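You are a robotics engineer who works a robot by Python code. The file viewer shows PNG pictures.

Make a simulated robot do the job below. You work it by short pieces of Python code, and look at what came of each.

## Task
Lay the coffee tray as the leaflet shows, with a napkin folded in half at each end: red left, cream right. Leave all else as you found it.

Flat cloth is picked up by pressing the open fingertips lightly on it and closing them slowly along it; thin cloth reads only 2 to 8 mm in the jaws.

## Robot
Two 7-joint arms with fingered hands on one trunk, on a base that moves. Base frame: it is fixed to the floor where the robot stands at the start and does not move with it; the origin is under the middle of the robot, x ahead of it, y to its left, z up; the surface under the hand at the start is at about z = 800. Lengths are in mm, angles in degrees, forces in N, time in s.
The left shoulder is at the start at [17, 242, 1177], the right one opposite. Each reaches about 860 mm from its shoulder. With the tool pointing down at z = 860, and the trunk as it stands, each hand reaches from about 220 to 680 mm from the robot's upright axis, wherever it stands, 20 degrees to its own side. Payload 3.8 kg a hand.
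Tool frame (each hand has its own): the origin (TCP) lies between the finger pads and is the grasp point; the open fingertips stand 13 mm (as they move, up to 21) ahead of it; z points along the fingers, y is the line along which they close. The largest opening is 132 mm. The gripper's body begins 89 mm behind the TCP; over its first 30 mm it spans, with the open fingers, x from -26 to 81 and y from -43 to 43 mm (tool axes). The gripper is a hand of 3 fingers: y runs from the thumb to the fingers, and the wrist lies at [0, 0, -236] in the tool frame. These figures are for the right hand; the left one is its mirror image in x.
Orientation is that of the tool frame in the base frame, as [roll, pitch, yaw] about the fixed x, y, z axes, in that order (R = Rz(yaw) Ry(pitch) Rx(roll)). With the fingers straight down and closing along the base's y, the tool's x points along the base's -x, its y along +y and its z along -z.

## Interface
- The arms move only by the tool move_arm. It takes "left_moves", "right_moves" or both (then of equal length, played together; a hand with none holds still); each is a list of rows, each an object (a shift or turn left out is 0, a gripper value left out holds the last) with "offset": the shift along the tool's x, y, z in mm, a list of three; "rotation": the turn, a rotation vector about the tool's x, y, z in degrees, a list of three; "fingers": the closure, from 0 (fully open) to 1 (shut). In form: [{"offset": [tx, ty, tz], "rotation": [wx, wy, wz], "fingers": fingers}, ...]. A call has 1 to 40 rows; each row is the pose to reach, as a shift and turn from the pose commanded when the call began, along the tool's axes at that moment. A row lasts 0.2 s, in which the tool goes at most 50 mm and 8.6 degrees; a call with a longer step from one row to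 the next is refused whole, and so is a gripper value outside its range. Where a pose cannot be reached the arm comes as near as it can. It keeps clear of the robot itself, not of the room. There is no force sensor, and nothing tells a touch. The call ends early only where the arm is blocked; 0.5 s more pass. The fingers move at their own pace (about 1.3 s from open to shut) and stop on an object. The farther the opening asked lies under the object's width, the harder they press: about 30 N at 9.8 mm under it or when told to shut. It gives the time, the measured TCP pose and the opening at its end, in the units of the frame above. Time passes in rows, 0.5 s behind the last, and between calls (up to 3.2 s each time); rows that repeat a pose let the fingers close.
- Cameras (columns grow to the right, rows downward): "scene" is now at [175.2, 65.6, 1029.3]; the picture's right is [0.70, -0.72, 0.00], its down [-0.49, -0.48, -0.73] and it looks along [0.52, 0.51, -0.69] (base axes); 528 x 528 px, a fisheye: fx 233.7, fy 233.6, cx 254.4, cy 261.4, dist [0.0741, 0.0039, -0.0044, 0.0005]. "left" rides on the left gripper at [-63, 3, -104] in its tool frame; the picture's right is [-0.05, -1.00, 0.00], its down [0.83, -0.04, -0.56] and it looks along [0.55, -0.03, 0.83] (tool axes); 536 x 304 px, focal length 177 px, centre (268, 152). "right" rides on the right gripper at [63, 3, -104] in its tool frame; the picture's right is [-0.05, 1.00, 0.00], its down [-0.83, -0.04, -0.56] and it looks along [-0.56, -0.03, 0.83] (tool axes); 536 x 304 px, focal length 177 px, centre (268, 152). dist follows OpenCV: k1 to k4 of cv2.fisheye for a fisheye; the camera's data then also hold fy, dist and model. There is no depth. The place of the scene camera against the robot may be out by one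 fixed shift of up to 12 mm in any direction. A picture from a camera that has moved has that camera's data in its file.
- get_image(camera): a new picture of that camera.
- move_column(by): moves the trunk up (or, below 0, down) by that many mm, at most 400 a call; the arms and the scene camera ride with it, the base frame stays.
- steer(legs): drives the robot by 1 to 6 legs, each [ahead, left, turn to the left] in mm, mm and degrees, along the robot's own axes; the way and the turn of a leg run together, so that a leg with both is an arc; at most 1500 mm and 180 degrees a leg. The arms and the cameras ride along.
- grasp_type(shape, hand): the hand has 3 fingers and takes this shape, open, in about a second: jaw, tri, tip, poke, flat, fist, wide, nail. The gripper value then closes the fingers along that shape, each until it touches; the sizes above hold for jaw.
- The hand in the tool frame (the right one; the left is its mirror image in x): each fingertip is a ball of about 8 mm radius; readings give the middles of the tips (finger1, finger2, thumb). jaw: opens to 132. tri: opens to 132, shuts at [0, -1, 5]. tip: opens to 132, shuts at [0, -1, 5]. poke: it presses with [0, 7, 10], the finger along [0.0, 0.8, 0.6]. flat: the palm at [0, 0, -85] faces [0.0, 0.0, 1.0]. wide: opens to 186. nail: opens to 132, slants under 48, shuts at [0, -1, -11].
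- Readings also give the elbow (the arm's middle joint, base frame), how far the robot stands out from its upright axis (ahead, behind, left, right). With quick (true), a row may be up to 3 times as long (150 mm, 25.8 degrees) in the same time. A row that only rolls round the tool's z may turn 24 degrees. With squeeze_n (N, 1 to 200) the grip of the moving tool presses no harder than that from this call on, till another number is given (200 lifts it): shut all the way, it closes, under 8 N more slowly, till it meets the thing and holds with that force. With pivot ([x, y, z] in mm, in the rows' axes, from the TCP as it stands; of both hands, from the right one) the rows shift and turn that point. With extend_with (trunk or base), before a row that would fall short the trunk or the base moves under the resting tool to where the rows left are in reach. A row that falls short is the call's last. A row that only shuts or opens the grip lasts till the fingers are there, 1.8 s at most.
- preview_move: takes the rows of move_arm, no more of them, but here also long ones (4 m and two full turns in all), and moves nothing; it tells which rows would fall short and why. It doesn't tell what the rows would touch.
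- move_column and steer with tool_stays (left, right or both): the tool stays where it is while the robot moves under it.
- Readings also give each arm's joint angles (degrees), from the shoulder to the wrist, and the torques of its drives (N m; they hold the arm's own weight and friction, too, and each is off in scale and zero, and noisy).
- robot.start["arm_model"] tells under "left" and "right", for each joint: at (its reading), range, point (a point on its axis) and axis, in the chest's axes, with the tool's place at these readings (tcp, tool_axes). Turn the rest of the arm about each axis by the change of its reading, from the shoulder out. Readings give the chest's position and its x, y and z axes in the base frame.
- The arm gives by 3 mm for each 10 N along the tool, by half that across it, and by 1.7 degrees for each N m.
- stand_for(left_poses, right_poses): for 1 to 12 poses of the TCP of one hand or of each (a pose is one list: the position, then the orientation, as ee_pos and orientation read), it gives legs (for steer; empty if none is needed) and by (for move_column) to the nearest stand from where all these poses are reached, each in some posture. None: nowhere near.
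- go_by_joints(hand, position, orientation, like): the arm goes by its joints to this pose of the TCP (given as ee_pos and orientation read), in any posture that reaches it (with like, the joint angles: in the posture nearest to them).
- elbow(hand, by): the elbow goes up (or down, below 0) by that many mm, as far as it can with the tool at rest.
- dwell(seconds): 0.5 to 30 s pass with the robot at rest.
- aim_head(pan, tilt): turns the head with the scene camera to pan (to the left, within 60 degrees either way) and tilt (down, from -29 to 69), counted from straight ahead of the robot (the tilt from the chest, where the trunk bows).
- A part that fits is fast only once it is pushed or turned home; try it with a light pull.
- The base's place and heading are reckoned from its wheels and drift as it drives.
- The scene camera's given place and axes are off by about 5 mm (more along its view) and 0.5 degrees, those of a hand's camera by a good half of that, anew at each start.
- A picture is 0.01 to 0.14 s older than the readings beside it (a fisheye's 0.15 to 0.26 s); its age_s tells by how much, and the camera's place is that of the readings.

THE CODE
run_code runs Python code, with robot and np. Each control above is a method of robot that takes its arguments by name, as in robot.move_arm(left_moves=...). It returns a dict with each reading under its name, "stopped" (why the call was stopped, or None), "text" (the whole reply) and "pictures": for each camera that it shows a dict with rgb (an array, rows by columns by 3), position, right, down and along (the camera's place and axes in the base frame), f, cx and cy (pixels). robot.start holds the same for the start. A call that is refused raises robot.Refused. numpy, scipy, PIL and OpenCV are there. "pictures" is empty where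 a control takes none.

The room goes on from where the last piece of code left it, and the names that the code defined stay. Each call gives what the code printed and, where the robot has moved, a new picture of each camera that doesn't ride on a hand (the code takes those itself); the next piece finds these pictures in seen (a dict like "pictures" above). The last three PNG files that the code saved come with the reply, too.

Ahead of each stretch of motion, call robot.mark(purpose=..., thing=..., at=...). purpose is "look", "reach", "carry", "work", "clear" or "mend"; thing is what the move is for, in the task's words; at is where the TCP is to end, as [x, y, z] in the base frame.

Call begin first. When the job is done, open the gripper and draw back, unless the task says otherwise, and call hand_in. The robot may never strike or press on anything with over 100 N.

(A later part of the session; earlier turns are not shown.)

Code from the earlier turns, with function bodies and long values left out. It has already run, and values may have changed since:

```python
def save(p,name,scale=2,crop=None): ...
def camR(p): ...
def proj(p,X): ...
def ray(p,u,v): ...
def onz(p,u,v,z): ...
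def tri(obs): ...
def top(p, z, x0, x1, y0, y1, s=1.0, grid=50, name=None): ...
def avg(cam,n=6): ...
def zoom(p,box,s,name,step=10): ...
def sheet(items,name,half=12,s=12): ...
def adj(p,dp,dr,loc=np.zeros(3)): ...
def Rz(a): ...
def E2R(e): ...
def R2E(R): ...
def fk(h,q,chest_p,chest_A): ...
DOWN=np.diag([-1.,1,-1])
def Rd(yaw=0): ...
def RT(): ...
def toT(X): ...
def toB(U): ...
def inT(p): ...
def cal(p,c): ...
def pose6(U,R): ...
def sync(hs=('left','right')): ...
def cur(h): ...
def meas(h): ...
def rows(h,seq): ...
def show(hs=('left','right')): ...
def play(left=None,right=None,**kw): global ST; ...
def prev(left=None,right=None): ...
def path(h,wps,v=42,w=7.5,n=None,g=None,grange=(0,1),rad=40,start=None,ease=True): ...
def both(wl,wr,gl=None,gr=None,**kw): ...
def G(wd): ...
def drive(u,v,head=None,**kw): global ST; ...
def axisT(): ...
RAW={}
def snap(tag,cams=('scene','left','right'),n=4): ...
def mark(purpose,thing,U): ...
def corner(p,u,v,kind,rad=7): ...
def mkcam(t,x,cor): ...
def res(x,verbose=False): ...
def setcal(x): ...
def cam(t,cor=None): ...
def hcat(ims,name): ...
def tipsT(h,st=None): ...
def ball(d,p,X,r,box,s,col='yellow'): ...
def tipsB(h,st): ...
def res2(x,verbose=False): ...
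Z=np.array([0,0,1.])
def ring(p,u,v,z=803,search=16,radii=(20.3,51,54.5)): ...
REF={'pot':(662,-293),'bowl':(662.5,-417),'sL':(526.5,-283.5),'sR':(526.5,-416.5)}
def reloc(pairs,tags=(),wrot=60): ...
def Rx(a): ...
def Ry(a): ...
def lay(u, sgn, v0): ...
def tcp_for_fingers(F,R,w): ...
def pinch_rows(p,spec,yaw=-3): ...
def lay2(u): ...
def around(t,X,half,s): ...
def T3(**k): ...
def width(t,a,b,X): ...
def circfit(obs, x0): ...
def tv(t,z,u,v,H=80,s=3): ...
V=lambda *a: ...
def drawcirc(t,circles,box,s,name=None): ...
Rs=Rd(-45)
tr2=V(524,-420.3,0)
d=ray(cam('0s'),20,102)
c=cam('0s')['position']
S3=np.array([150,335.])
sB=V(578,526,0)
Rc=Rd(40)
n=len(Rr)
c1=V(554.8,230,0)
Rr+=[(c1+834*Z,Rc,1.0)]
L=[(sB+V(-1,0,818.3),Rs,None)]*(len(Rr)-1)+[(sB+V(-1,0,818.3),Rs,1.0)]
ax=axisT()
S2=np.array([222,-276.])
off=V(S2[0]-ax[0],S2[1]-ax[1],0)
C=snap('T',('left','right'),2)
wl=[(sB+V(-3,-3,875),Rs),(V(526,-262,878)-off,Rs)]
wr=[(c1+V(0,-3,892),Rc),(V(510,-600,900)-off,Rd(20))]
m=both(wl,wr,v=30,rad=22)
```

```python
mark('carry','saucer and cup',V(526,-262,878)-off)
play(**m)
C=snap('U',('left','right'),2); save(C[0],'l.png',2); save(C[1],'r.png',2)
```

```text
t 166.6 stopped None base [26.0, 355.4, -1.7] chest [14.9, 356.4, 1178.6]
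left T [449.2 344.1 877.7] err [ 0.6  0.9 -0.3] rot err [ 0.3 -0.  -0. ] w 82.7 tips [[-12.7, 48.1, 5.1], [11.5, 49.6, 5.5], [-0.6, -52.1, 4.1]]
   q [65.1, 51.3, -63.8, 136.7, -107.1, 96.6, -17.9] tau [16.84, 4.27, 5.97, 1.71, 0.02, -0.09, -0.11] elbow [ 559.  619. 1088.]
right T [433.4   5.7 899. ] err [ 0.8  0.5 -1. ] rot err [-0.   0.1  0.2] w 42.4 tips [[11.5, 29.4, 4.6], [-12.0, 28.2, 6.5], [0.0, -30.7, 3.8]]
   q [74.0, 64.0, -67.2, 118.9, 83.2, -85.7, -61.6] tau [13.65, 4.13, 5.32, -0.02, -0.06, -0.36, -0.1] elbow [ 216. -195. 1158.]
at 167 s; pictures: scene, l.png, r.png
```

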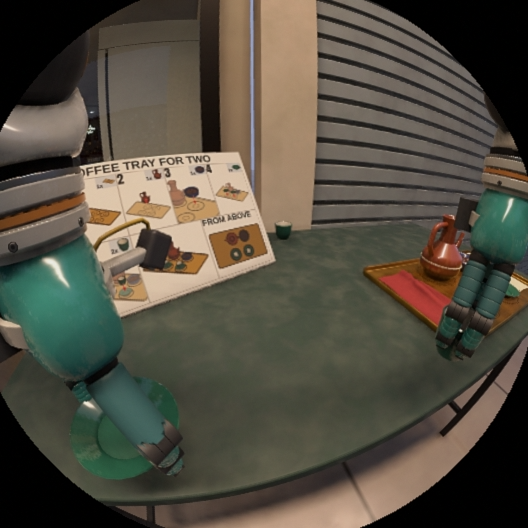

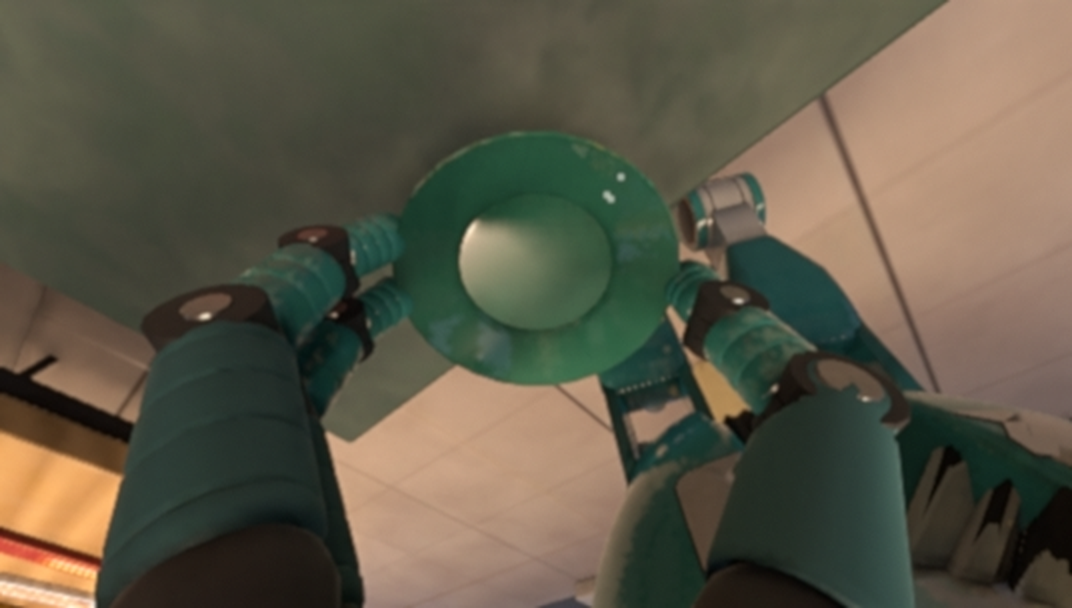

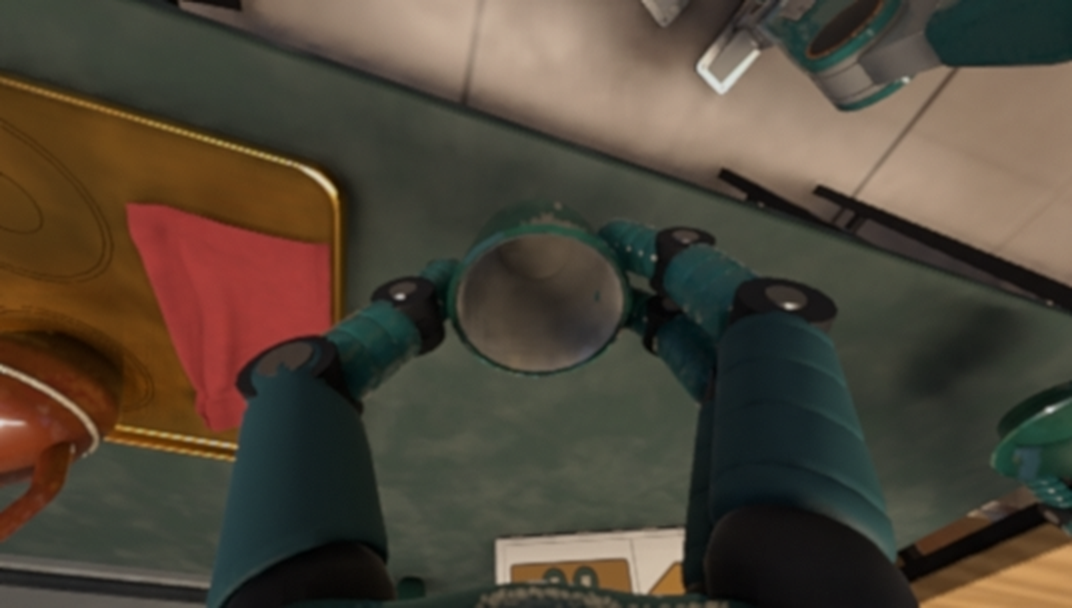

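```python
C=snap('V',('left',),3)
hcat([zoom(RAW[t],(185,55,350,200),3.4,None,10) for t in('Tl','Ul','Vl')],'a.png')
```

```text
at 167 s; pictures: a.png
```

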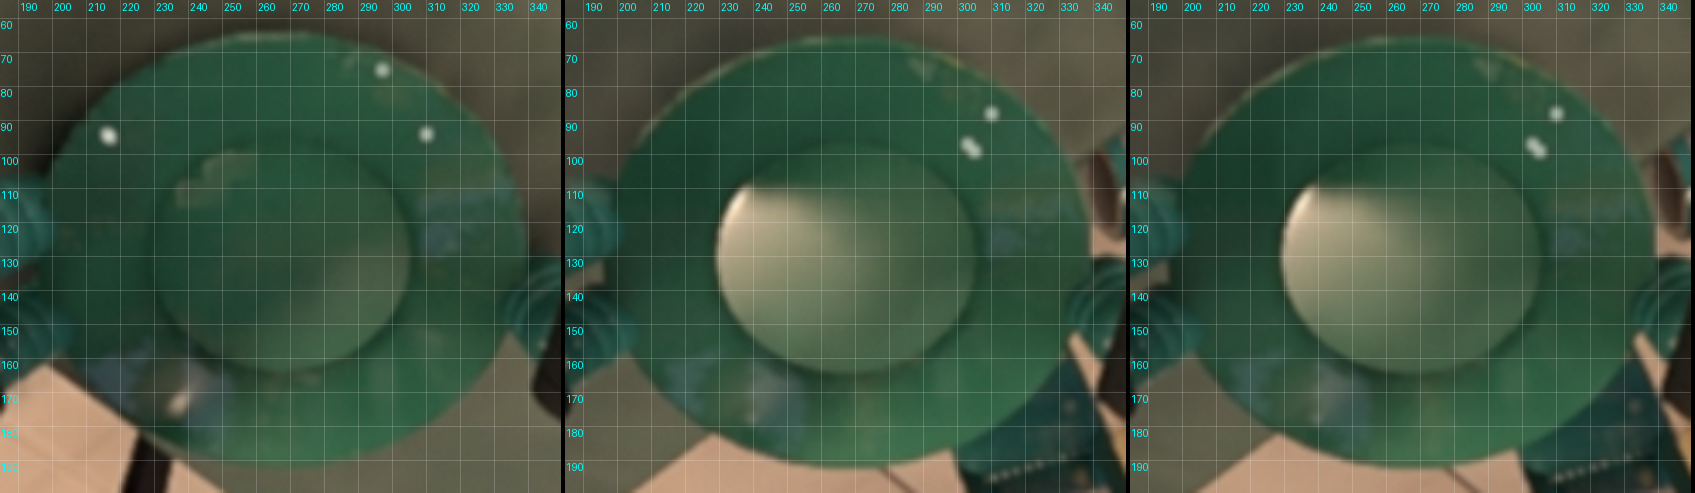

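```python
mark('carry','saucer and cup',[526,-262,878])
drive(*S2); show()
C=snap('W',n=3); save(C[1],'l.png',2); save(C[2],'r.png',2)
hcat([top(cam('Wl'),804,440,720,-480,-180,2,20),top(cam('Ws'),804,440,720,-520,-220,2,20),top(cam('Wr'),821,440,720,-520,-220,2,20)],'a.png')
for t in('Wl','Ws','Wr'):
    print(t,{k:(lambda r:(r[0].tolist(),round(float(r[1]),1)))(ring(cam(t),*x)) for k,x in REF.items()})
```

```text
leg [ 297. -533.    0.] 0 stopped None axis T [ 214.1 -264.8  -22.9]
t 171.9 stopped None base [295.7, -178.4, -2.8] chest [287.1, -178.4, 1178.2]
left T [ 521.4 -257.9  877.1] err [0. 0. 0.] rot err [0. 0. 0.] w 82.7 tips [[-12.7, 48.1, 5.1], [11.5, 49.6, 5.5], [-0.6, -52.1, 4.1]]
   q [65.1, 51.4, -63.8, 136.7, -107.1, 96.6, -18.0] tau [17.32, 4.11, 5.75, 1.73, 0.03, -0.06, -0.11] elbow [ 639.   18. 1090.]
right T [ 500.9 -593.3  898.9] err [0. 0. 0.] rot err [0. 0. 0.] w 42.9 tips [[12.9, 28.5, 5.2], [-12.0, 27.3, 5.3], [0.0, -30.7, 3.8]]
   q [74.0, 64.0, -67.2, 118.9, 83.2, -85.8, -61.6] tau [13.27, 4.17, 5.38, 0.26, -0.1, -0.3, -0.11] elbow [ 279. -793. 1160.]
Wl {'pot': ([661.0, -307.0], 3.8), 'bowl': ([645.5, -434.0], 0.0), 'sL': ([519.5, -276.0], 15.4), 'sR': ([518.5, -410.5], 10.7)}
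Ws {'pot': ([657.0, -286.75], 14.0), 'bowl': ([655.75, -411.25], 16.9), 'sL': ([520.0, -274.25], 18.7), 'sR': ([518.75, -408.25], 11.9)}
Wr {'pot': ([667.5, -306.5], 3.9), 'bowl': ([671.5, -406.0], 10.7), 'sL': ([521.0, -273.75], 31.5), 'sR': ([526.75, -413.0], 8.5)}
at 172 s; pictures: scene, l.png, r.png, a.png
```

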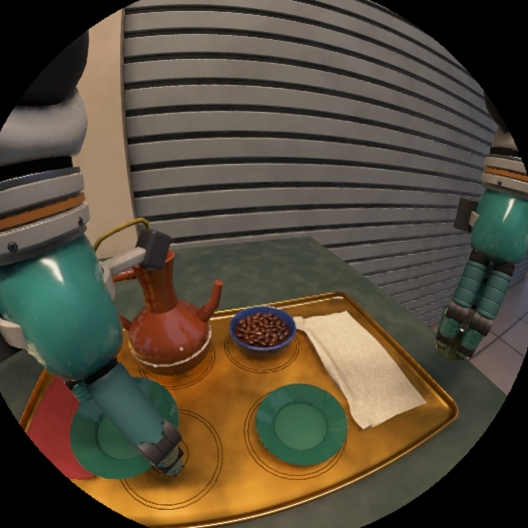

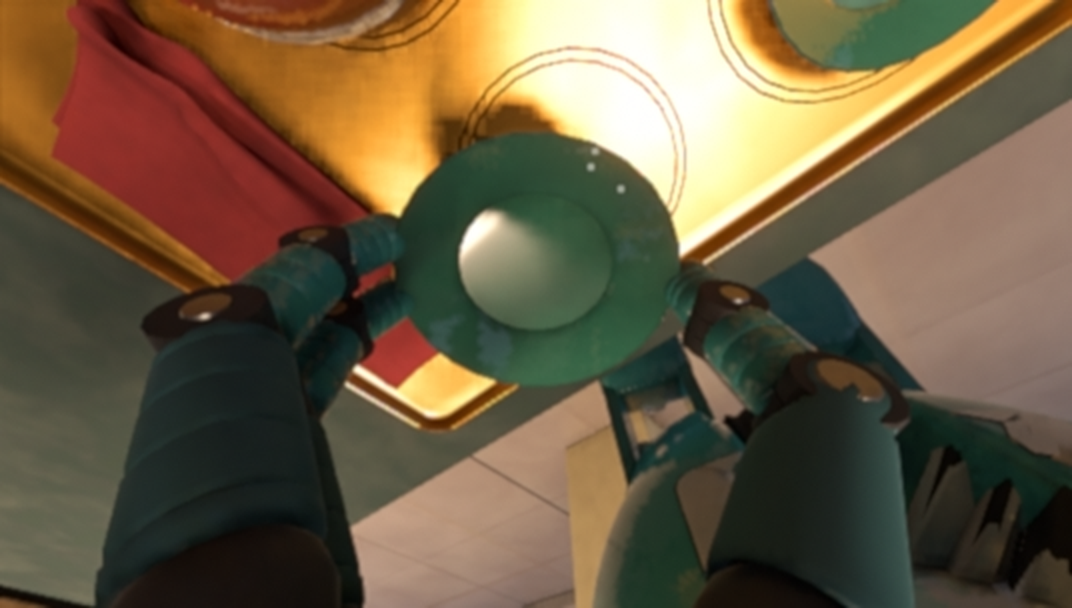

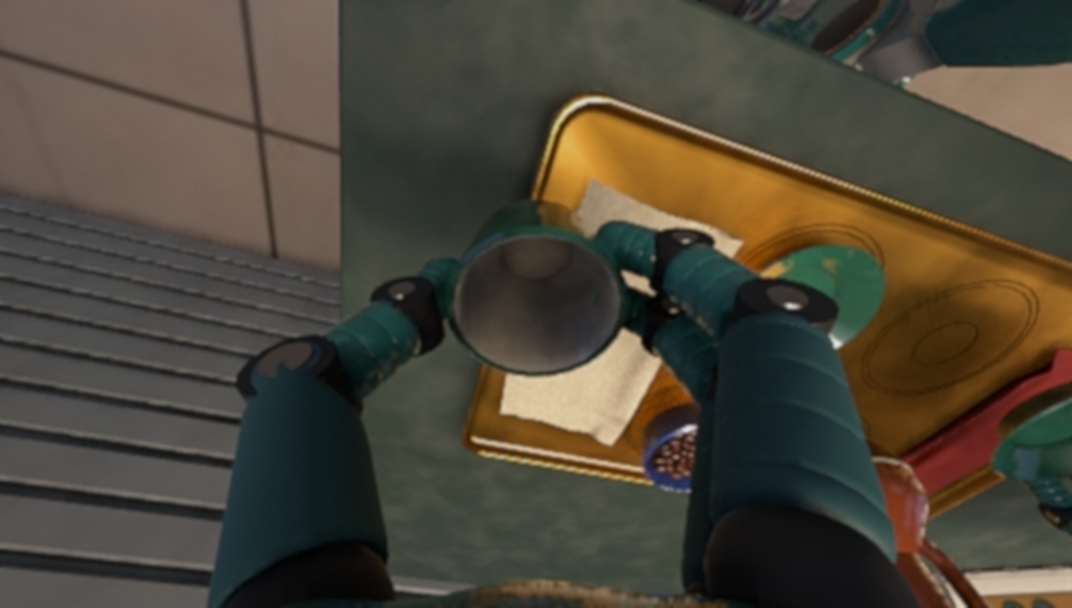

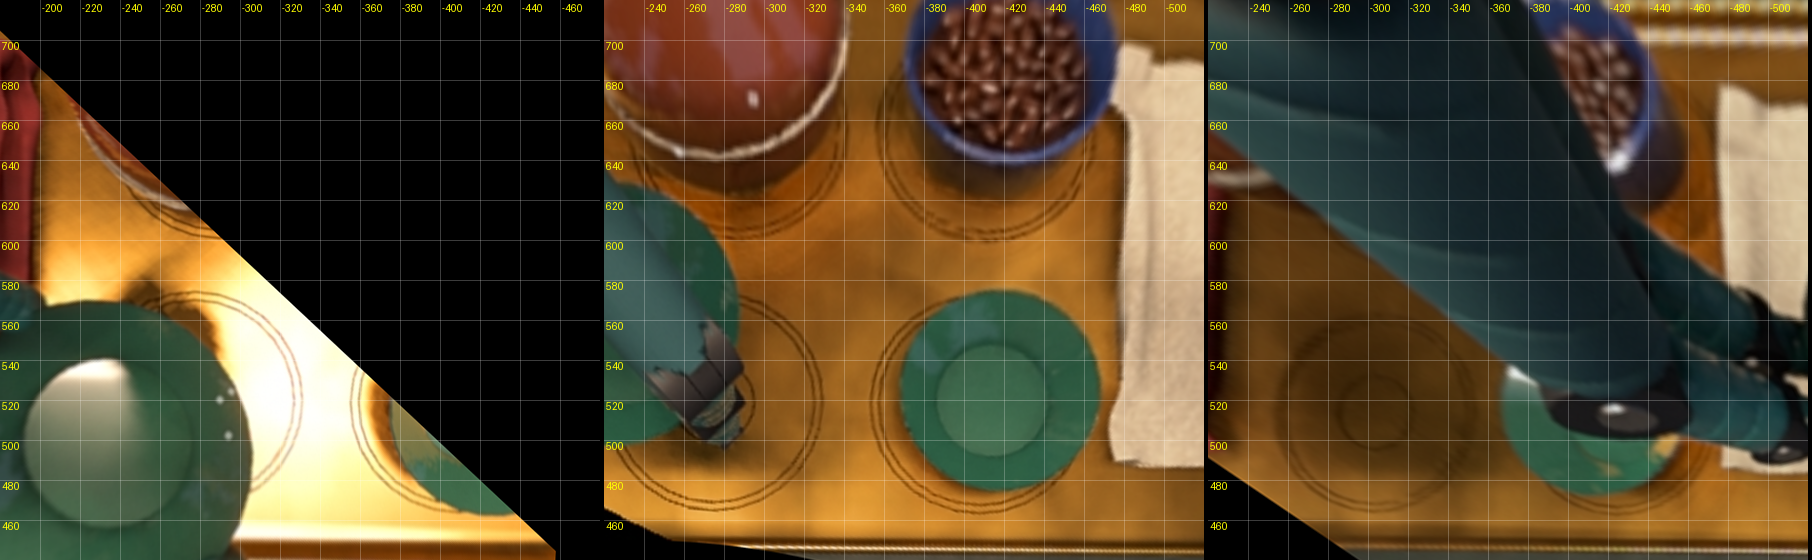

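```python
reloc([((519.5,-275.2),REF['sL']),((518,-409.3),REF['sR']),((655.2,-286.75),REF['pot']),((654,-411.25),REF['bowl'])],('Wl','Ws','Wr'))
tl=V(526,-284.8,0)
mark('carry','saucer',tl+823*Z)
L=path('left',[(tl+850*Z,Rs),(tl+829*Z,Rs)],v=18,rad=12)+[(tl+825*Z,Rs,None),(tl+822.8*Z,Rs,None)]
L+=[(tl+(822.5+.25*(i%2))*Z,Rs,G(w)) for i,w in enumerate((88,96,106))]
play(left=L)
C=snap('X',('scene','left'),3); save(C[1],'l.png',2)
hcat([top(cam('Xl'),821,450,600,-360,-210,4,20),top(cam('Xs'),821,450,600,-490,-340,4,20)],'b.png')
```

```text
reloc [  3.76 -13.66   0.66] res [-0.1  0.6 -0.1 -0.5  0.2  0.2 -0.  -0.3  0.7] COR [ 1.54 -9.23  2.53]
t 176.1 stopped None base [295.8, -178.6, -2.8] chest [287.6, -178.8, 1178.2]
left T [ 526.4 -283.   822. ] err [ 0.4  1.8 -0.5] rot err [ 0.   0.1 -0.3] w 103.6 tips [[-11.1, 60.7, 5.4], [12.3, 60.2, 4.9], [-0.1, -63.1, 4.8]]
   q [61.2, 46.7, -69.6, 130.5, -116.3, 92.9, -20.1] tau [16.7, 3.95, 5.64, 2.28, 0.02, -0.07, -0.12] elbow [ 631.   -4. 1053.]
at 176 s; pictures: scene, l.png, b.png
```

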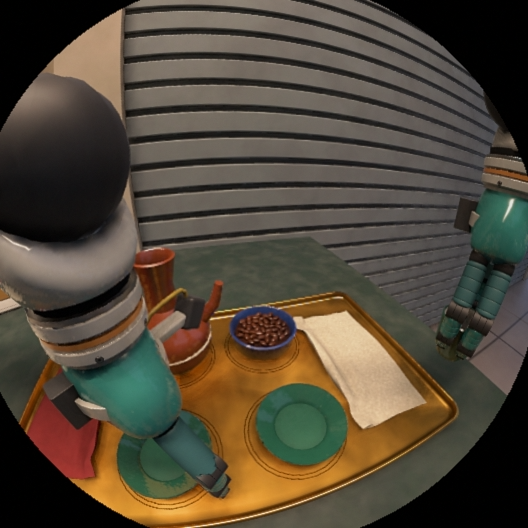

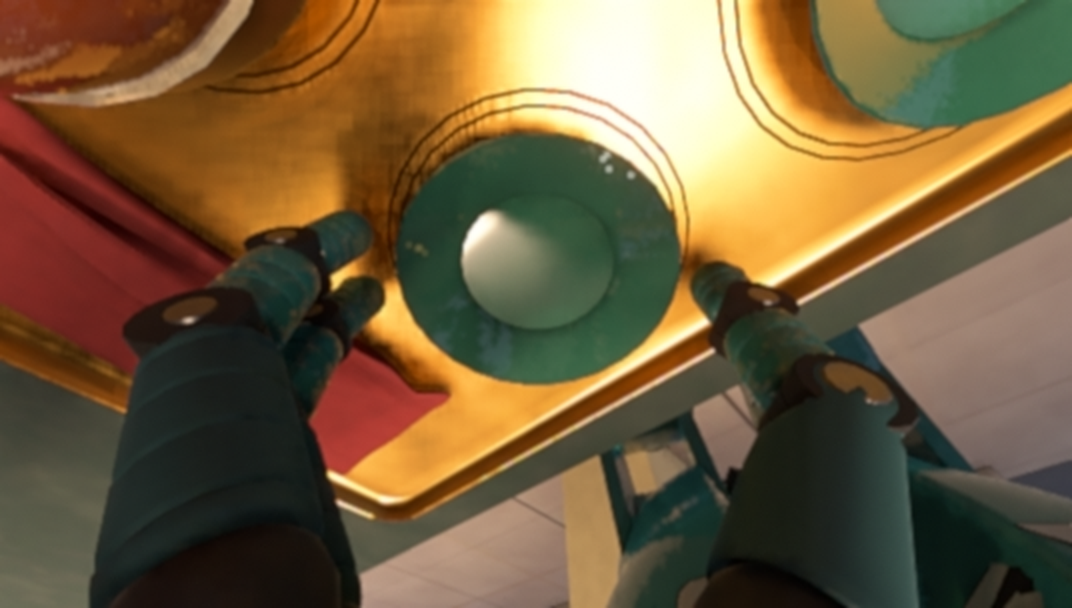

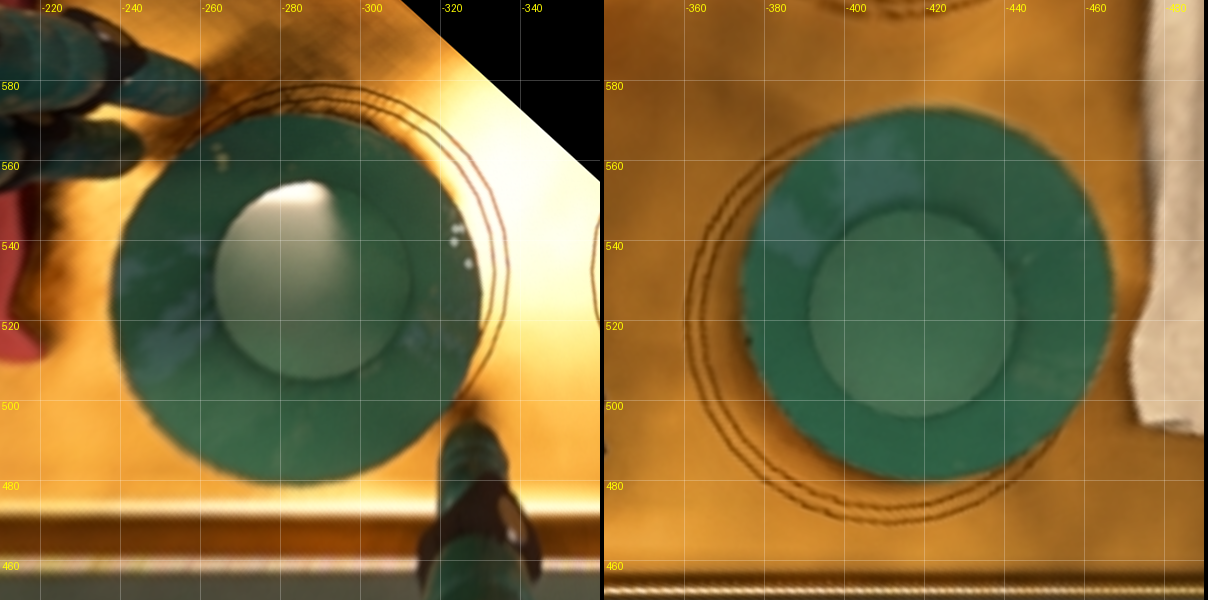

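```python
c2=V(1016.6,4.6,0); TILT=28
def Rtl(yaw,t=TILT): return Rz(yaw)@Ry(-t)@DOWN
Rg=Rtl(4); g2=c2+835*Z; pre=g2-65*Rg[:,2]
sr=V(527,-422,0)
L=path('left',[(tl+V(0,2,895),Rs),(V(560,-170,905),Rd(-35)),(V(760,-30,915),Rtl(-8,14)),(pre,Rg)],v=44,rad=28,g=G(84),grange=(.3,1))
Rr=path('right',[(V(520,-500,897),Rd(32)),(sr+V(0,-8,885),Rc),(sr+856*Z,Rc)],n=len(L),rad=20)
print(len(L)); prev(left=L+[(g2,Rg,None)],right=Rr)
```

```text
18
every row is in reach
left fingertips at the last pose, as now bent (base frame): [[941.0, 414.0, 836.0], [922.0, 404.0, 825.0], [980.0, 296.0, 831.0]]
right fingertips at the last pose, as now bent (base frame): [[603.0, -211.0, 851.0], [615.0, -190.0, 851.0], [659.0, -231.0, 852.0]]
at 176 s; pictures: scene
```

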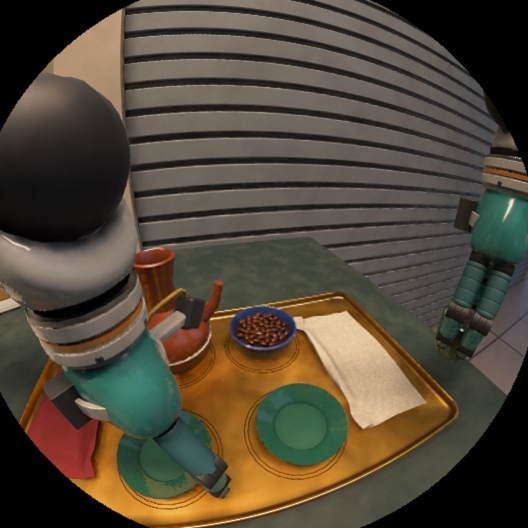

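```python
edge=[onz(cam('Il'),285,174,801).round(),onz(cam('Il'),172.5,199,801).round()]; print('leaflet side',edge)
assert min(e[1] for e in edge)>75
mark('carry','cup',sr+856*Z)
play(left=L,right=Rr)
C=snap('Y',n=3); save(C[1],'l.png',2); save(C[2],'r.png',2)
U=meas('right')[0]; dz=U[2]-832.2
hcat([top(cam('Yl'),848,950,1090,-65,75,3,20),top(cam('Yr'),848+dz,460,600,-490,-350,3,20),top(cam('Yr'),821,460,600,-490,-350,3,20)],'a.png')
```

```text
leaflet side [array([842.,  89., 801.]), array([1018.,  168.,  801.])]
t 180.2 stopped None base [295.8, -178.6, -2.8] chest [286.5, -178.3, 1179.1]
left T [987.2   3.  893.6] err [1.  0.6 1.2] rot err [-0.   0.3  0. ] w 83.5 tips [[-11.8, 50.4, 5.8], [11.8, 49.3, 4.8], [-0.1, -51.2, 3.9]]
   q [58.2, 71.9, -51.0, 67.7, -112.1, 60.6, -51.3] tau [19.52, 10.28, 6.55, 1.03, -0.22, -0.39, -0.03] elbow [ 603.  114. 1141.]
right T [ 525.8 -424.8  856.5] err [-1.2 -2.8  0.5] rot err [ 0.   0.3 -0.1] w 43.0 tips [[12.9, 28.5, 5.2], [-12.0, 27.3, 5.3], [0.0, -30.7, 3.8]]
   q [78.7, 34.6, -75.0, 114.2, 74.6, -88.5, -57.3] tau [13.88, 2.74, 5.56, 1.24, -0.1, -0.24, -0.1] elbow [ 412. -702. 1109.]
at 180 s; pictures: scene, l.png, r.png, a.png
```

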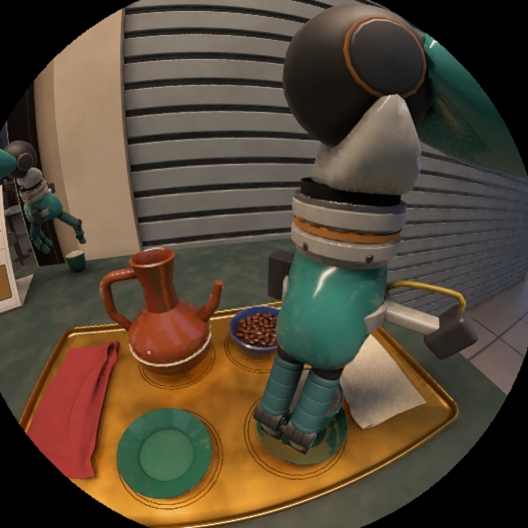

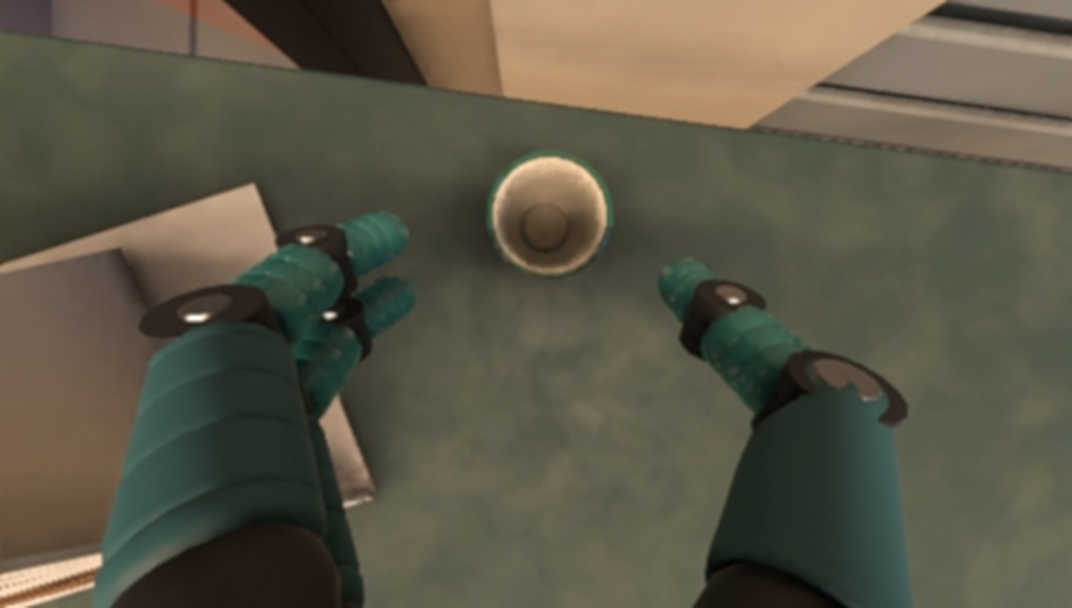

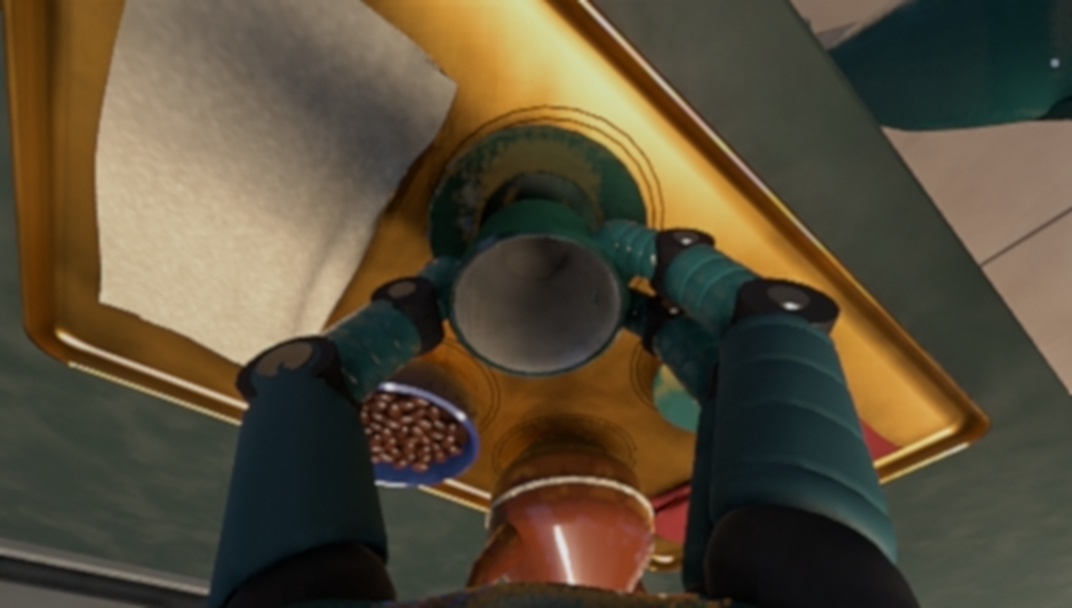

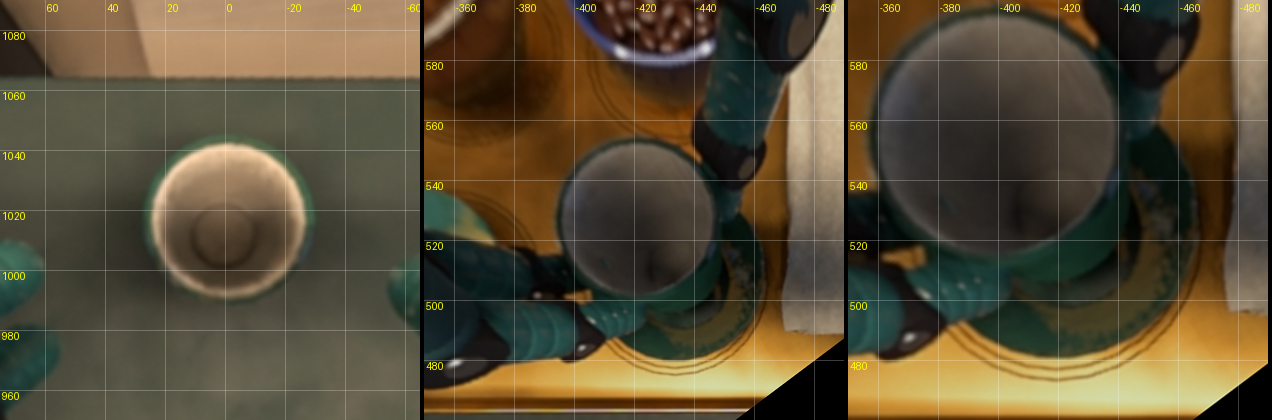

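```python
g2=V(1014.5,-1.3,834); sr2=V(527,-421.3,0)
mark('carry','cup',sr2+841*Z)
Rr=[(sr2+z*Z,Rc,None) for z in(852,847,843.5,841.5,840.3)]
L=path('left',[(g2,Rg)],n=5,g=G(76))
play(left=L,right=Rr)
C=snap('Z',n=2); save(C[1],'l.png',2); save(C[2],'r.png',2)
```

```text
t 181.6 stopped None base [295.8, -178.6, -2.8] chest [286.5, -178.3, 1179.1]
left T [1016.5   -0.9  834.1] err [2.  0.4 0.1] rot err [-0.1  0.1 -0. ] w 76.0 tips [[-11.7, 45.4, 4.9], [11.7, 45.4, 5.1], [0.0, -47.3, 3.9]]
   q [59.6, 61.5, -52.7, 50.5, -112.6, 54.1, -59.0] tau [22.14, 9.19, 5.14, 0.68, -0.18, -0.4, -0.06] elbow [ 625.   68. 1104.]
right T [ 526.  -423.2  840.6] err [-1.  -1.9  0.3] rot err [ 0.   0.3 -0.1] w 43.0 tips [[12.9, 28.5, 5.2], [-12.0, 27.3, 5.3], [0.0, -30.7, 3.8]]
   q [77.4, 33.9, -76.2, 113.2, 72.7, -87.3, -57.6] tau [13.73, 2.1, 5.27, 1.05, -0.12, -0.21, -0.16] elbow [ 410. -695. 1103.]
at 182 s; pictures: scene, l.png, r.png
```

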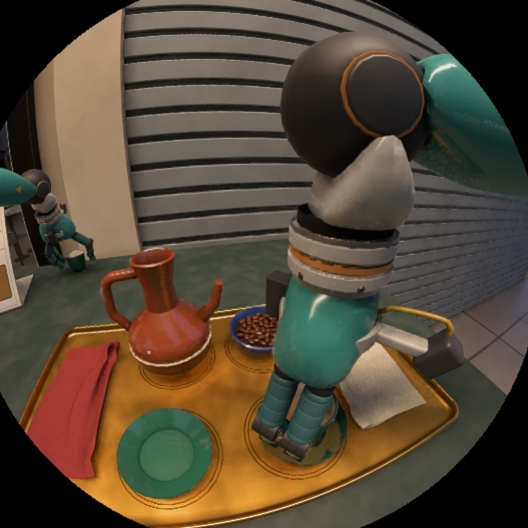

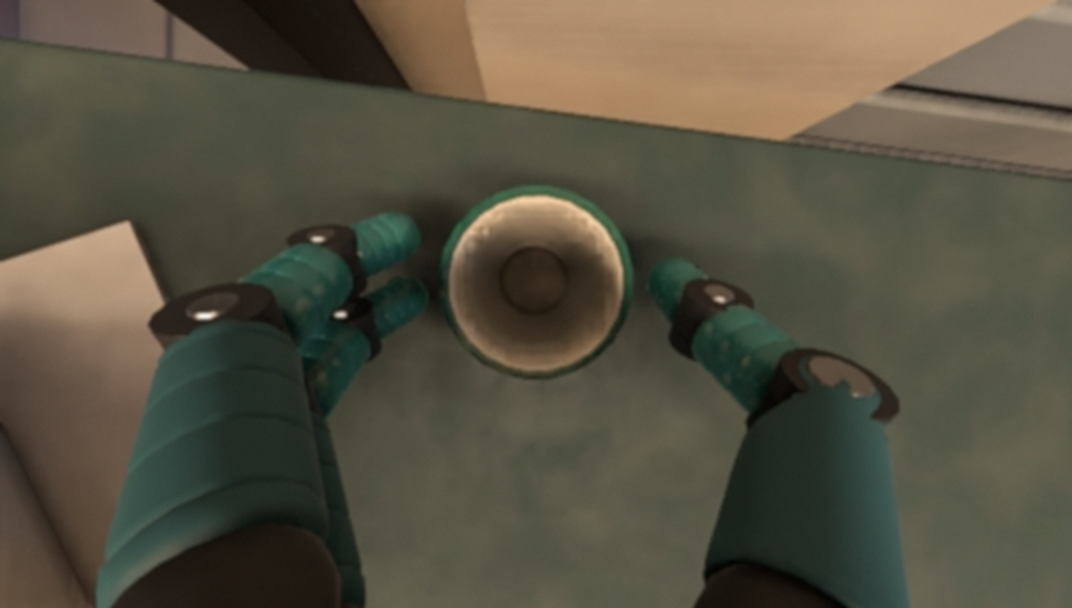

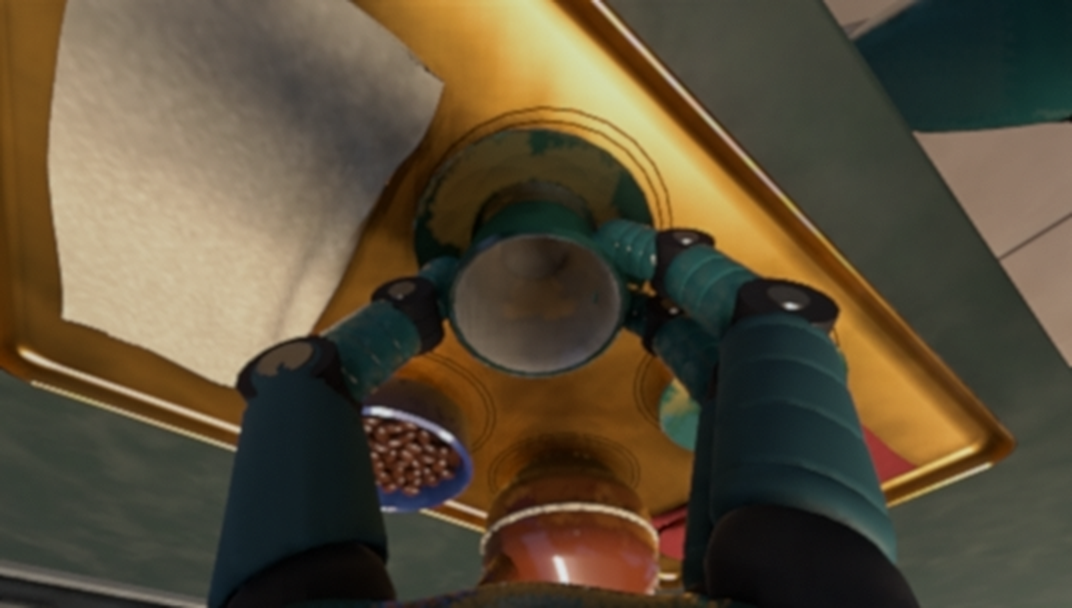

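```python
mark('carry','cup',sr2+839*Z)
play(right=[(sr2+838.8*Z,Rc,None),(sr2+838.8*Z,Rc,G(70))],left=[(g2+V(-.7,0,0),Rg,None),(g2+V(-.7,0,0),Rg,1.0)],squeeze_n=7)
C=snap('2',n=2); save(C[1],'l.png',2); save(C[2],'r.png',2)
hcat([top(cam('2l'),848,950,1090,-65,75,3,20),top(cam('2r'),856,460,600,-490,-350,3,20)],'a.png')
```

```text
t 183.7 stopped None base [295.8, -178.6, -2.8] chest [286.5, -178.4, 1179.1]
left T [1014.4    0.1  833.5] err [ 0.6  1.4 -0.5] rot err [-0.1  0.1 -0. ] w 42.4 tips [[-12.4, 30.2, 6.5], [11.4, 28.5, 4.7], [0.4, -29.1, 4.5]]
   q [59.4, 61.6, -52.7, 50.8, -112.6, 54.1, -58.7] tau [22.21, 9.39, 5.56, 0.96, -0.1, -0.31, -0.07] elbow [ 624.   71. 1103.]
right T [ 526.3 -421.9  839.3] err [-0.7 -0.6  0.5] rot err [ 0.   0.3 -0.1] w 69.1 tips [[12.0, 41.9, 5.1], [-12.4, 42.1, 4.9], [-0.2, -44.1, 3.8]]
   q [77.2, 33.8, -76.4, 113.0, 72.5, -87.2, -57.7] tau [14.2, 2.44, 5.28, 1.28, -0.06, -0.28, -0.14] elbow [ 410. -696. 1097.]
at 184 s; pictures: scene, l.png, r.png, a.png
```

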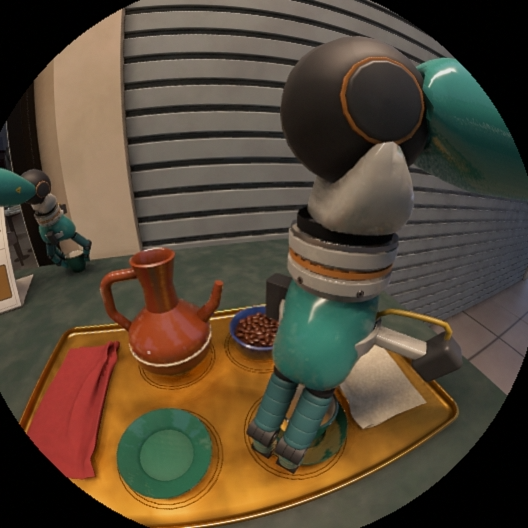

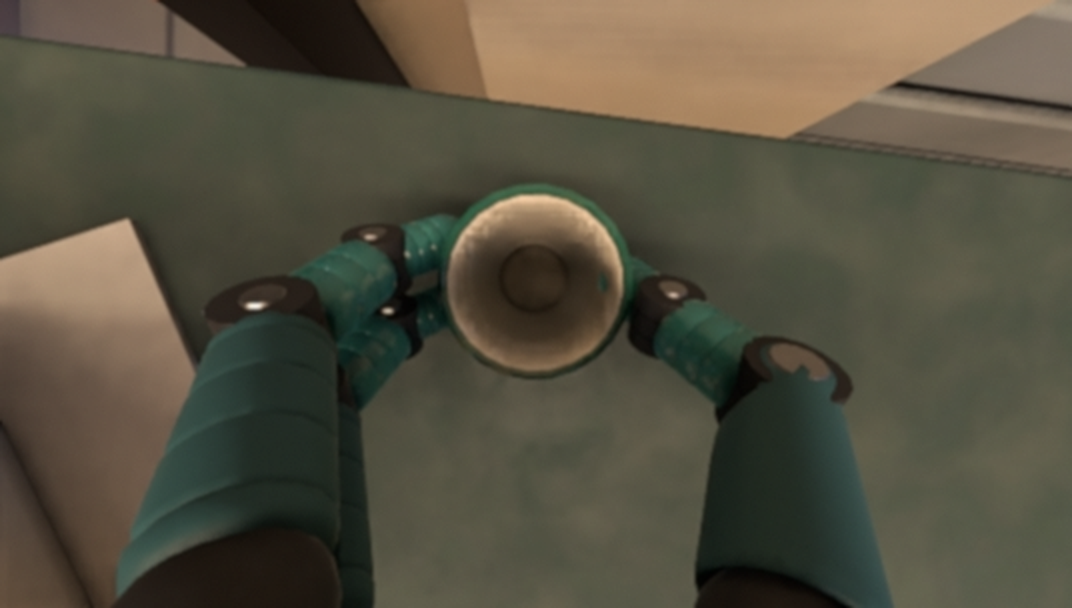

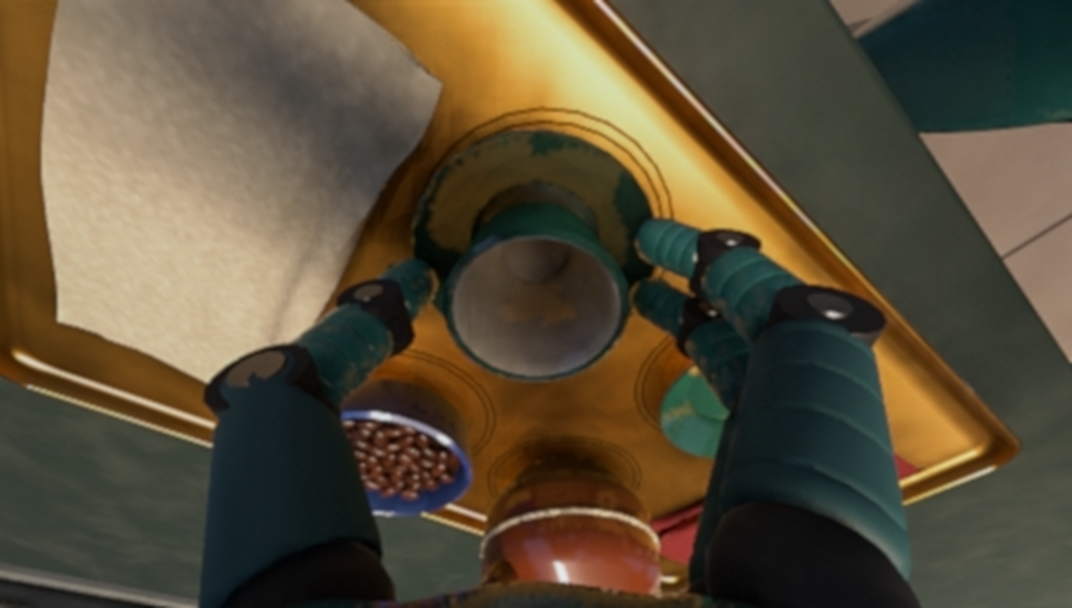

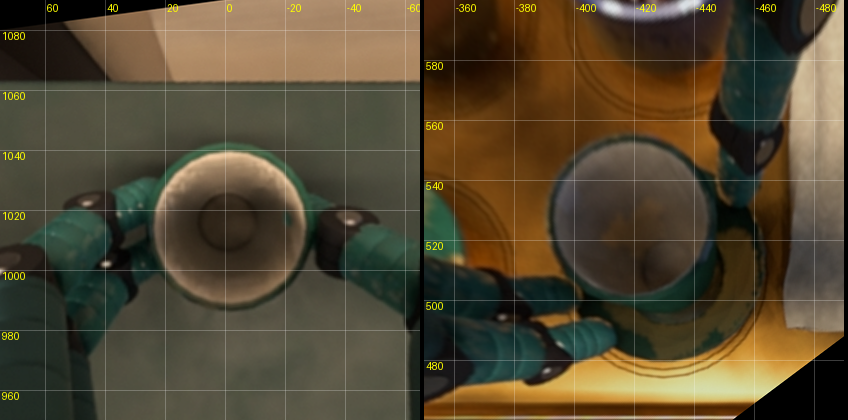

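```python
tc=V(525.5,-284.3,0); Re=Rtl(-80)
L=path('left',[(g2+V(-10,0,52),Rg),(V(780,-35,905),Rtl(-32)),(V(565,-165,905),Rtl(-66)),(tc+V(1,14,888),Re),(tc+858*Z,Re)],v=34,rad=25)
n=len(L)
Rr=path('right',[(sr2+V(0,-1,905),Rc),(V(490,-560,945),Rd(20)),(V(430,-700,960),Rd(-10))],v=40,rad=22,g=G(100),grange=(.3,1))
print(n,len(Rr)); prev(left=L+[(tc+840*Z,Re,None)],right=Rr)
```

```text
22 12
left hand would fall short: row 16, 17, 18, 19, 20, 21, 22, 23 (row 16: joint 1, 4 at its end (1 is at the shoulder); short by 12.0 mm and 1.0 degrees; another posture of the arm reaches the last pose; with extend_with the robot looks for a place from which the rows are in reach)
left fingertips at the last pose, as now bent (base frame): [[619.0, -80.0, 840.0], [608.0, -62.0, 830.0], [561.0, -100.0, 837.0]]
right fingertips at the last pose, as now bent (base frame): [[615.0, -470.0, 955.0], [639.0, -466.0, 955.0], [641.0, -553.0, 956.0]]
at 184 s; pictures: scene
```

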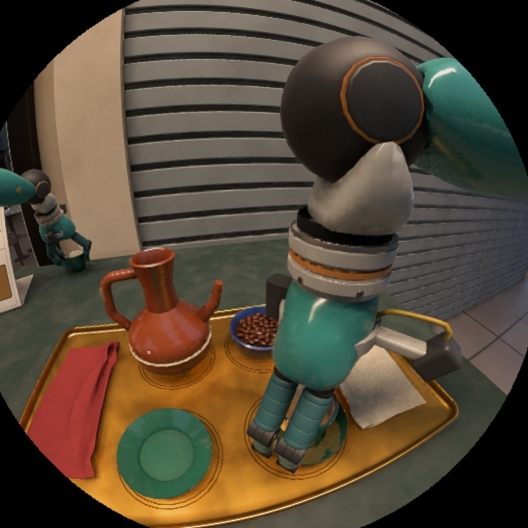

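```python
Re=Rtl(-112); tc=V(526,-284.3,0)
L=path('left',[(g2+V(-10,0,52),Rg),(V(800,-35,905),Rtl(-45)),(V(580,-170,905),Rtl(-100)),(tc+V(2,14,888),Re),(tc+858*Z,Re)],v=34,rad=25)
print(len(L)); prev(left=L+[(tc+840*Z,Re,None)],right=Rr)
# clearance of the left hand from the pot along the way
potpts=[(V(662,-293,z),r) for z,r in((830,48),(848,54),(870,42),(890,24),(920,19),(955,25))]+[(V(662,-293+d,z),7) for d,z in((30,940),(50,935),(64,922),(66,900),(58,878))]+[(V(662,-293-d,z),7) for d,z in((55,875),(68,895),(71,915))]
hand=[((0,y,z),r) for y,z,r in((30,5,20),(50,-20,22),(60,-45,24),(45,-75,24),(-35,5,10),(-55,-20,12),(-62,-45,14),(-45,-75,14),(0,-125,52),(0,-180,48),(0,-236,55),(0,0,30))]+[((-65,0,-104),28)]
print([int(min(np.linalg.norm(U+R@np.array(p)-c)-r-rc for p,r in hand for c,rc in potpts)) for U,R,_ in L+[(tc+840*Z,Re,None)]])
```

```text
23
every row is in reach
left fingertips at the last pose, as now bent (base frame): [[616.0, -98.0, 840.0], [616.0, -76.0, 830.0], [557.0, -84.0, 836.0]]
right fingertips at the last pose, as now bent (base frame): [[615.0, -470.0, 955.0], [639.0, -466.0, 955.0], [641.0, -553.0, 956.0]]
[289, 294, 293, 279, 260, 232, 206, 184, 167, 150, 130, 114, 99, 77, 61, 52, 41, 27, 17, 25, 21, 15, 10, 1]
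at 184 s; pictures: scene
```

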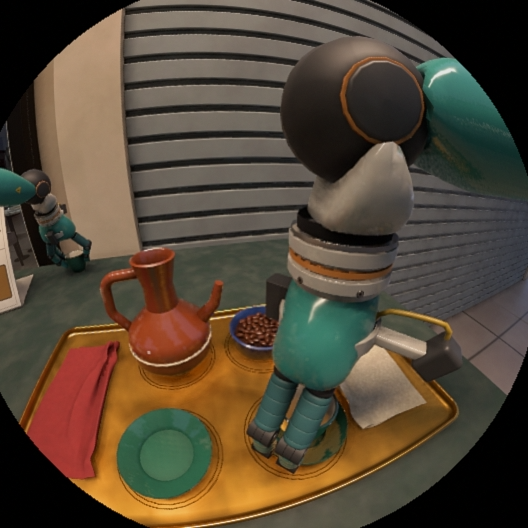

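```python
Re=Rtl(-128); tc=V(526,-284.3,0)
L=path('left',[(g2+V(-10,0,52),Rg),(V(800,-30,905),Rtl(-48)),(V(565,-150,905),Rtl(-104)),(tc+V(-4,20,890),Re),(tc+858*Z,Re)],v=34,rad=25)
hand=[((x,y,z),r) for x in(-12,12) for y,z,r in((30,5,9),(44,-20,11),(56,-45,13),(45,-75,14))]+[((0,y,z),r) for y,z,r in((-31,5,10),(-46,-20,12),(-58,-45,14),(-45,-75,14),(0,-125,52),(0,-180,48),(0,-236,55),(0,0,30))]+[((-65,0,-104),28)]
cl=[int(min(np.linalg.norm(U+R@np.array(p)-c)-r-rc for p,r in hand for c,rc in potpts)) for U,R,_ in L+[(tc+840*Z,Re,None)]]; print(cl)
txt=robot.preview_move(left_moves=rows('left',L+[(tc+840*Z,Re,None)]))['text']; print(txt)
assert txt.startswith('every row') and min(cl)>15
mark('carry','cup',tc+858*Z)
play(left=L,right=Rr)
C=snap('3',n=3); save(C[1],'l.png',2)
U=meas('left')[0]; dz=U[2]-833.5
hcat([top(cam('3l'),848+dz,460,600,-350,-210,3,20),top(cam('3l'),821,460,600,-350,-210,3,20),top(cam('3s'),848+dz,460,600,-350,-210,3,20)],'a.png')
```

```text
[289, 295, 294, 279, 263, 236, 212, 192, 177, 161, 145, 128, 107, 89, 78, 70, 65, 52, 41, 45, 34, 23, 17, 9]
every row is in reach
left fingertips at the last pose, as now bent (base frame): [[611.0, -105.0, 840.0], [617.0, -85.0, 830.0], [558.0, -75.0, 836.0]]
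Traceback (most recent call last):
  File "code73", line 7, in <module>
    assert txt.startswith('every row') and min(cl)>15
           ^^^^^^^^^^^^^^^^^^^^^^^^^^^^^^^^^^^^^^^^^^
AssertionError
at 184 s; pictures: scene
```

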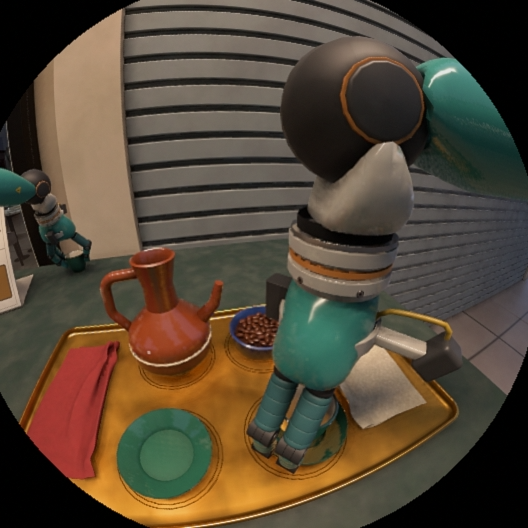

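```python
prof=np.array([(805,30),(820,44),(835,52),(848,54.5),(858,51),(870,42),(882,31),(893,20),(935,18),(958,25)],float)
zz=np.linspace(805,958,80); rr=np.interp(zz,prof[:,0],prof[:,1])
def clear(U,R,w):
    e=(w-42)/2; hand=[((x,y+e*k,z),r) for x in(-12,12) for y,z,r,k in((29,5,9,1),(44,-20,11,.85),(55,-45,13,.6),(45,-75,14,.3))]+[((0,-y-e*k,z),r) for y,z,r,k in((31,5,10,1),(46,-20,12,.85),(57,-45,14,.6))]+[((0,0,-125),52),((0,0,-180),48),((0,0,-236),55),((-65,0,-104),28)]
    o=[]
    for p,r in hand:
        X=U+R@np.array(p); d=np.hypot(X[0]-662,X[1]+293)
        o.append(min(np.hypot(d-rr,X[2]-zz).min()-r,min(np.linalg.norm(X-c)-r-rc for c,rc in potpts[6:])))
    return int(min(o))
for yaw in(-85,-100,-112,-128,-145,-160): print(yaw,clear(tc+840*Z,Rtl(yaw),42),clear(tc+840*Z,Rtl(yaw),64),clear(tc+880*Z,Rtl(yaw),64))
```

```text
-85 30 21 40
-100 22 16 34
-112 16 10 32
-128 14 10 34
-145 20 18 27
-160 9 9 16
at 184 s; pictures: none, as the robot has not moved
```

```python
Re=Rtl(-100)
L=path('left',[(g2+V(-10,0,52),Rg),(V(800,-35,905),Rtl(-45)),(V(575,-175,905),Rtl(-102)),(tc+V(2,16,890),Rtl(-104)),(tc+858*Z,Re)],v=34,rad=25)
cl=[clear(U,R,42) for U,R,_ in L]; print(cl)
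txt=robot.preview_move(left_moves=rows('left',L+[(tc+840*Z,Re,None),(tc+V(0,12,905),Re,None)]))['text']; print(txt)
if txt.startswith('every row') and min(cl)>15:
    mark('carry','cup',tc+858*Z)
    play(left=L,right=Rr)
    C=snap('3',n=3); save(C[1],'l.png',2)
    U=meas('left')[0]; dz=U[2]-833.5
    hcat([top(cam('3l'),848+dz,460,600,-350,-210,3,20),top(cam('3l'),821,460,600,-350,-210,3,20),top(cam('3s'),848+dz,460,600,-350,-210,3,20)],'a.png')
```

```text
[289, 294, 293, 279, 262, 236, 211, 189, 172, 154, 136, 119, 100, 88, 71, 51, 45, 40, 36, 40, 43, 34, 31]
every row is in reach
left fingertips at the last pose, as now bent (base frame): [[615.0, -80.0, 905.0], [610.0, -59.0, 895.0], [554.0, -79.0, 901.0]]
t 188.8 stopped None base [295.8, -178.6, -2.8] chest [285.2, -177.8, 1178.8]
left T [ 525.8 -283.6  858. ] err [-0.2  0.7  0. ] rot err [ 0.   0.3 -0. ] w 42.2 tips [[-12.2, 29.9, 5.2], [11.4, 28.5, 4.7], [0.4, -29.1, 4.5]]
   q [43.0, 66.1, -54.3, 140.7, -116.6, 63.4, -89.0] tau [12.64, 6.23, 5.78, 2.0, 0.11, -0.54, -0.11] elbow [ 577.  124. 1073.]
right T [ 429.4 -701.9  960.6] err [-0.6 -1.9  0.6] rot err [ 0.1 -0.1 -0.1] w 97.9 tips [[12.8, 56.8, 5.0], [-12.3, 58.3, 5.2], [-0.3, -58.6, 4.3]]
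   q [66.9, 90.3, -56.9, 126.7, 94.8, -83.7, -48.8] tau [8.52, 6.21, 4.88, -1.01, -0.05, -0.26, -0.16] elbow [ 158. -829. 1226.]
at 189 s; pictures: scene, l.png, a.png
```

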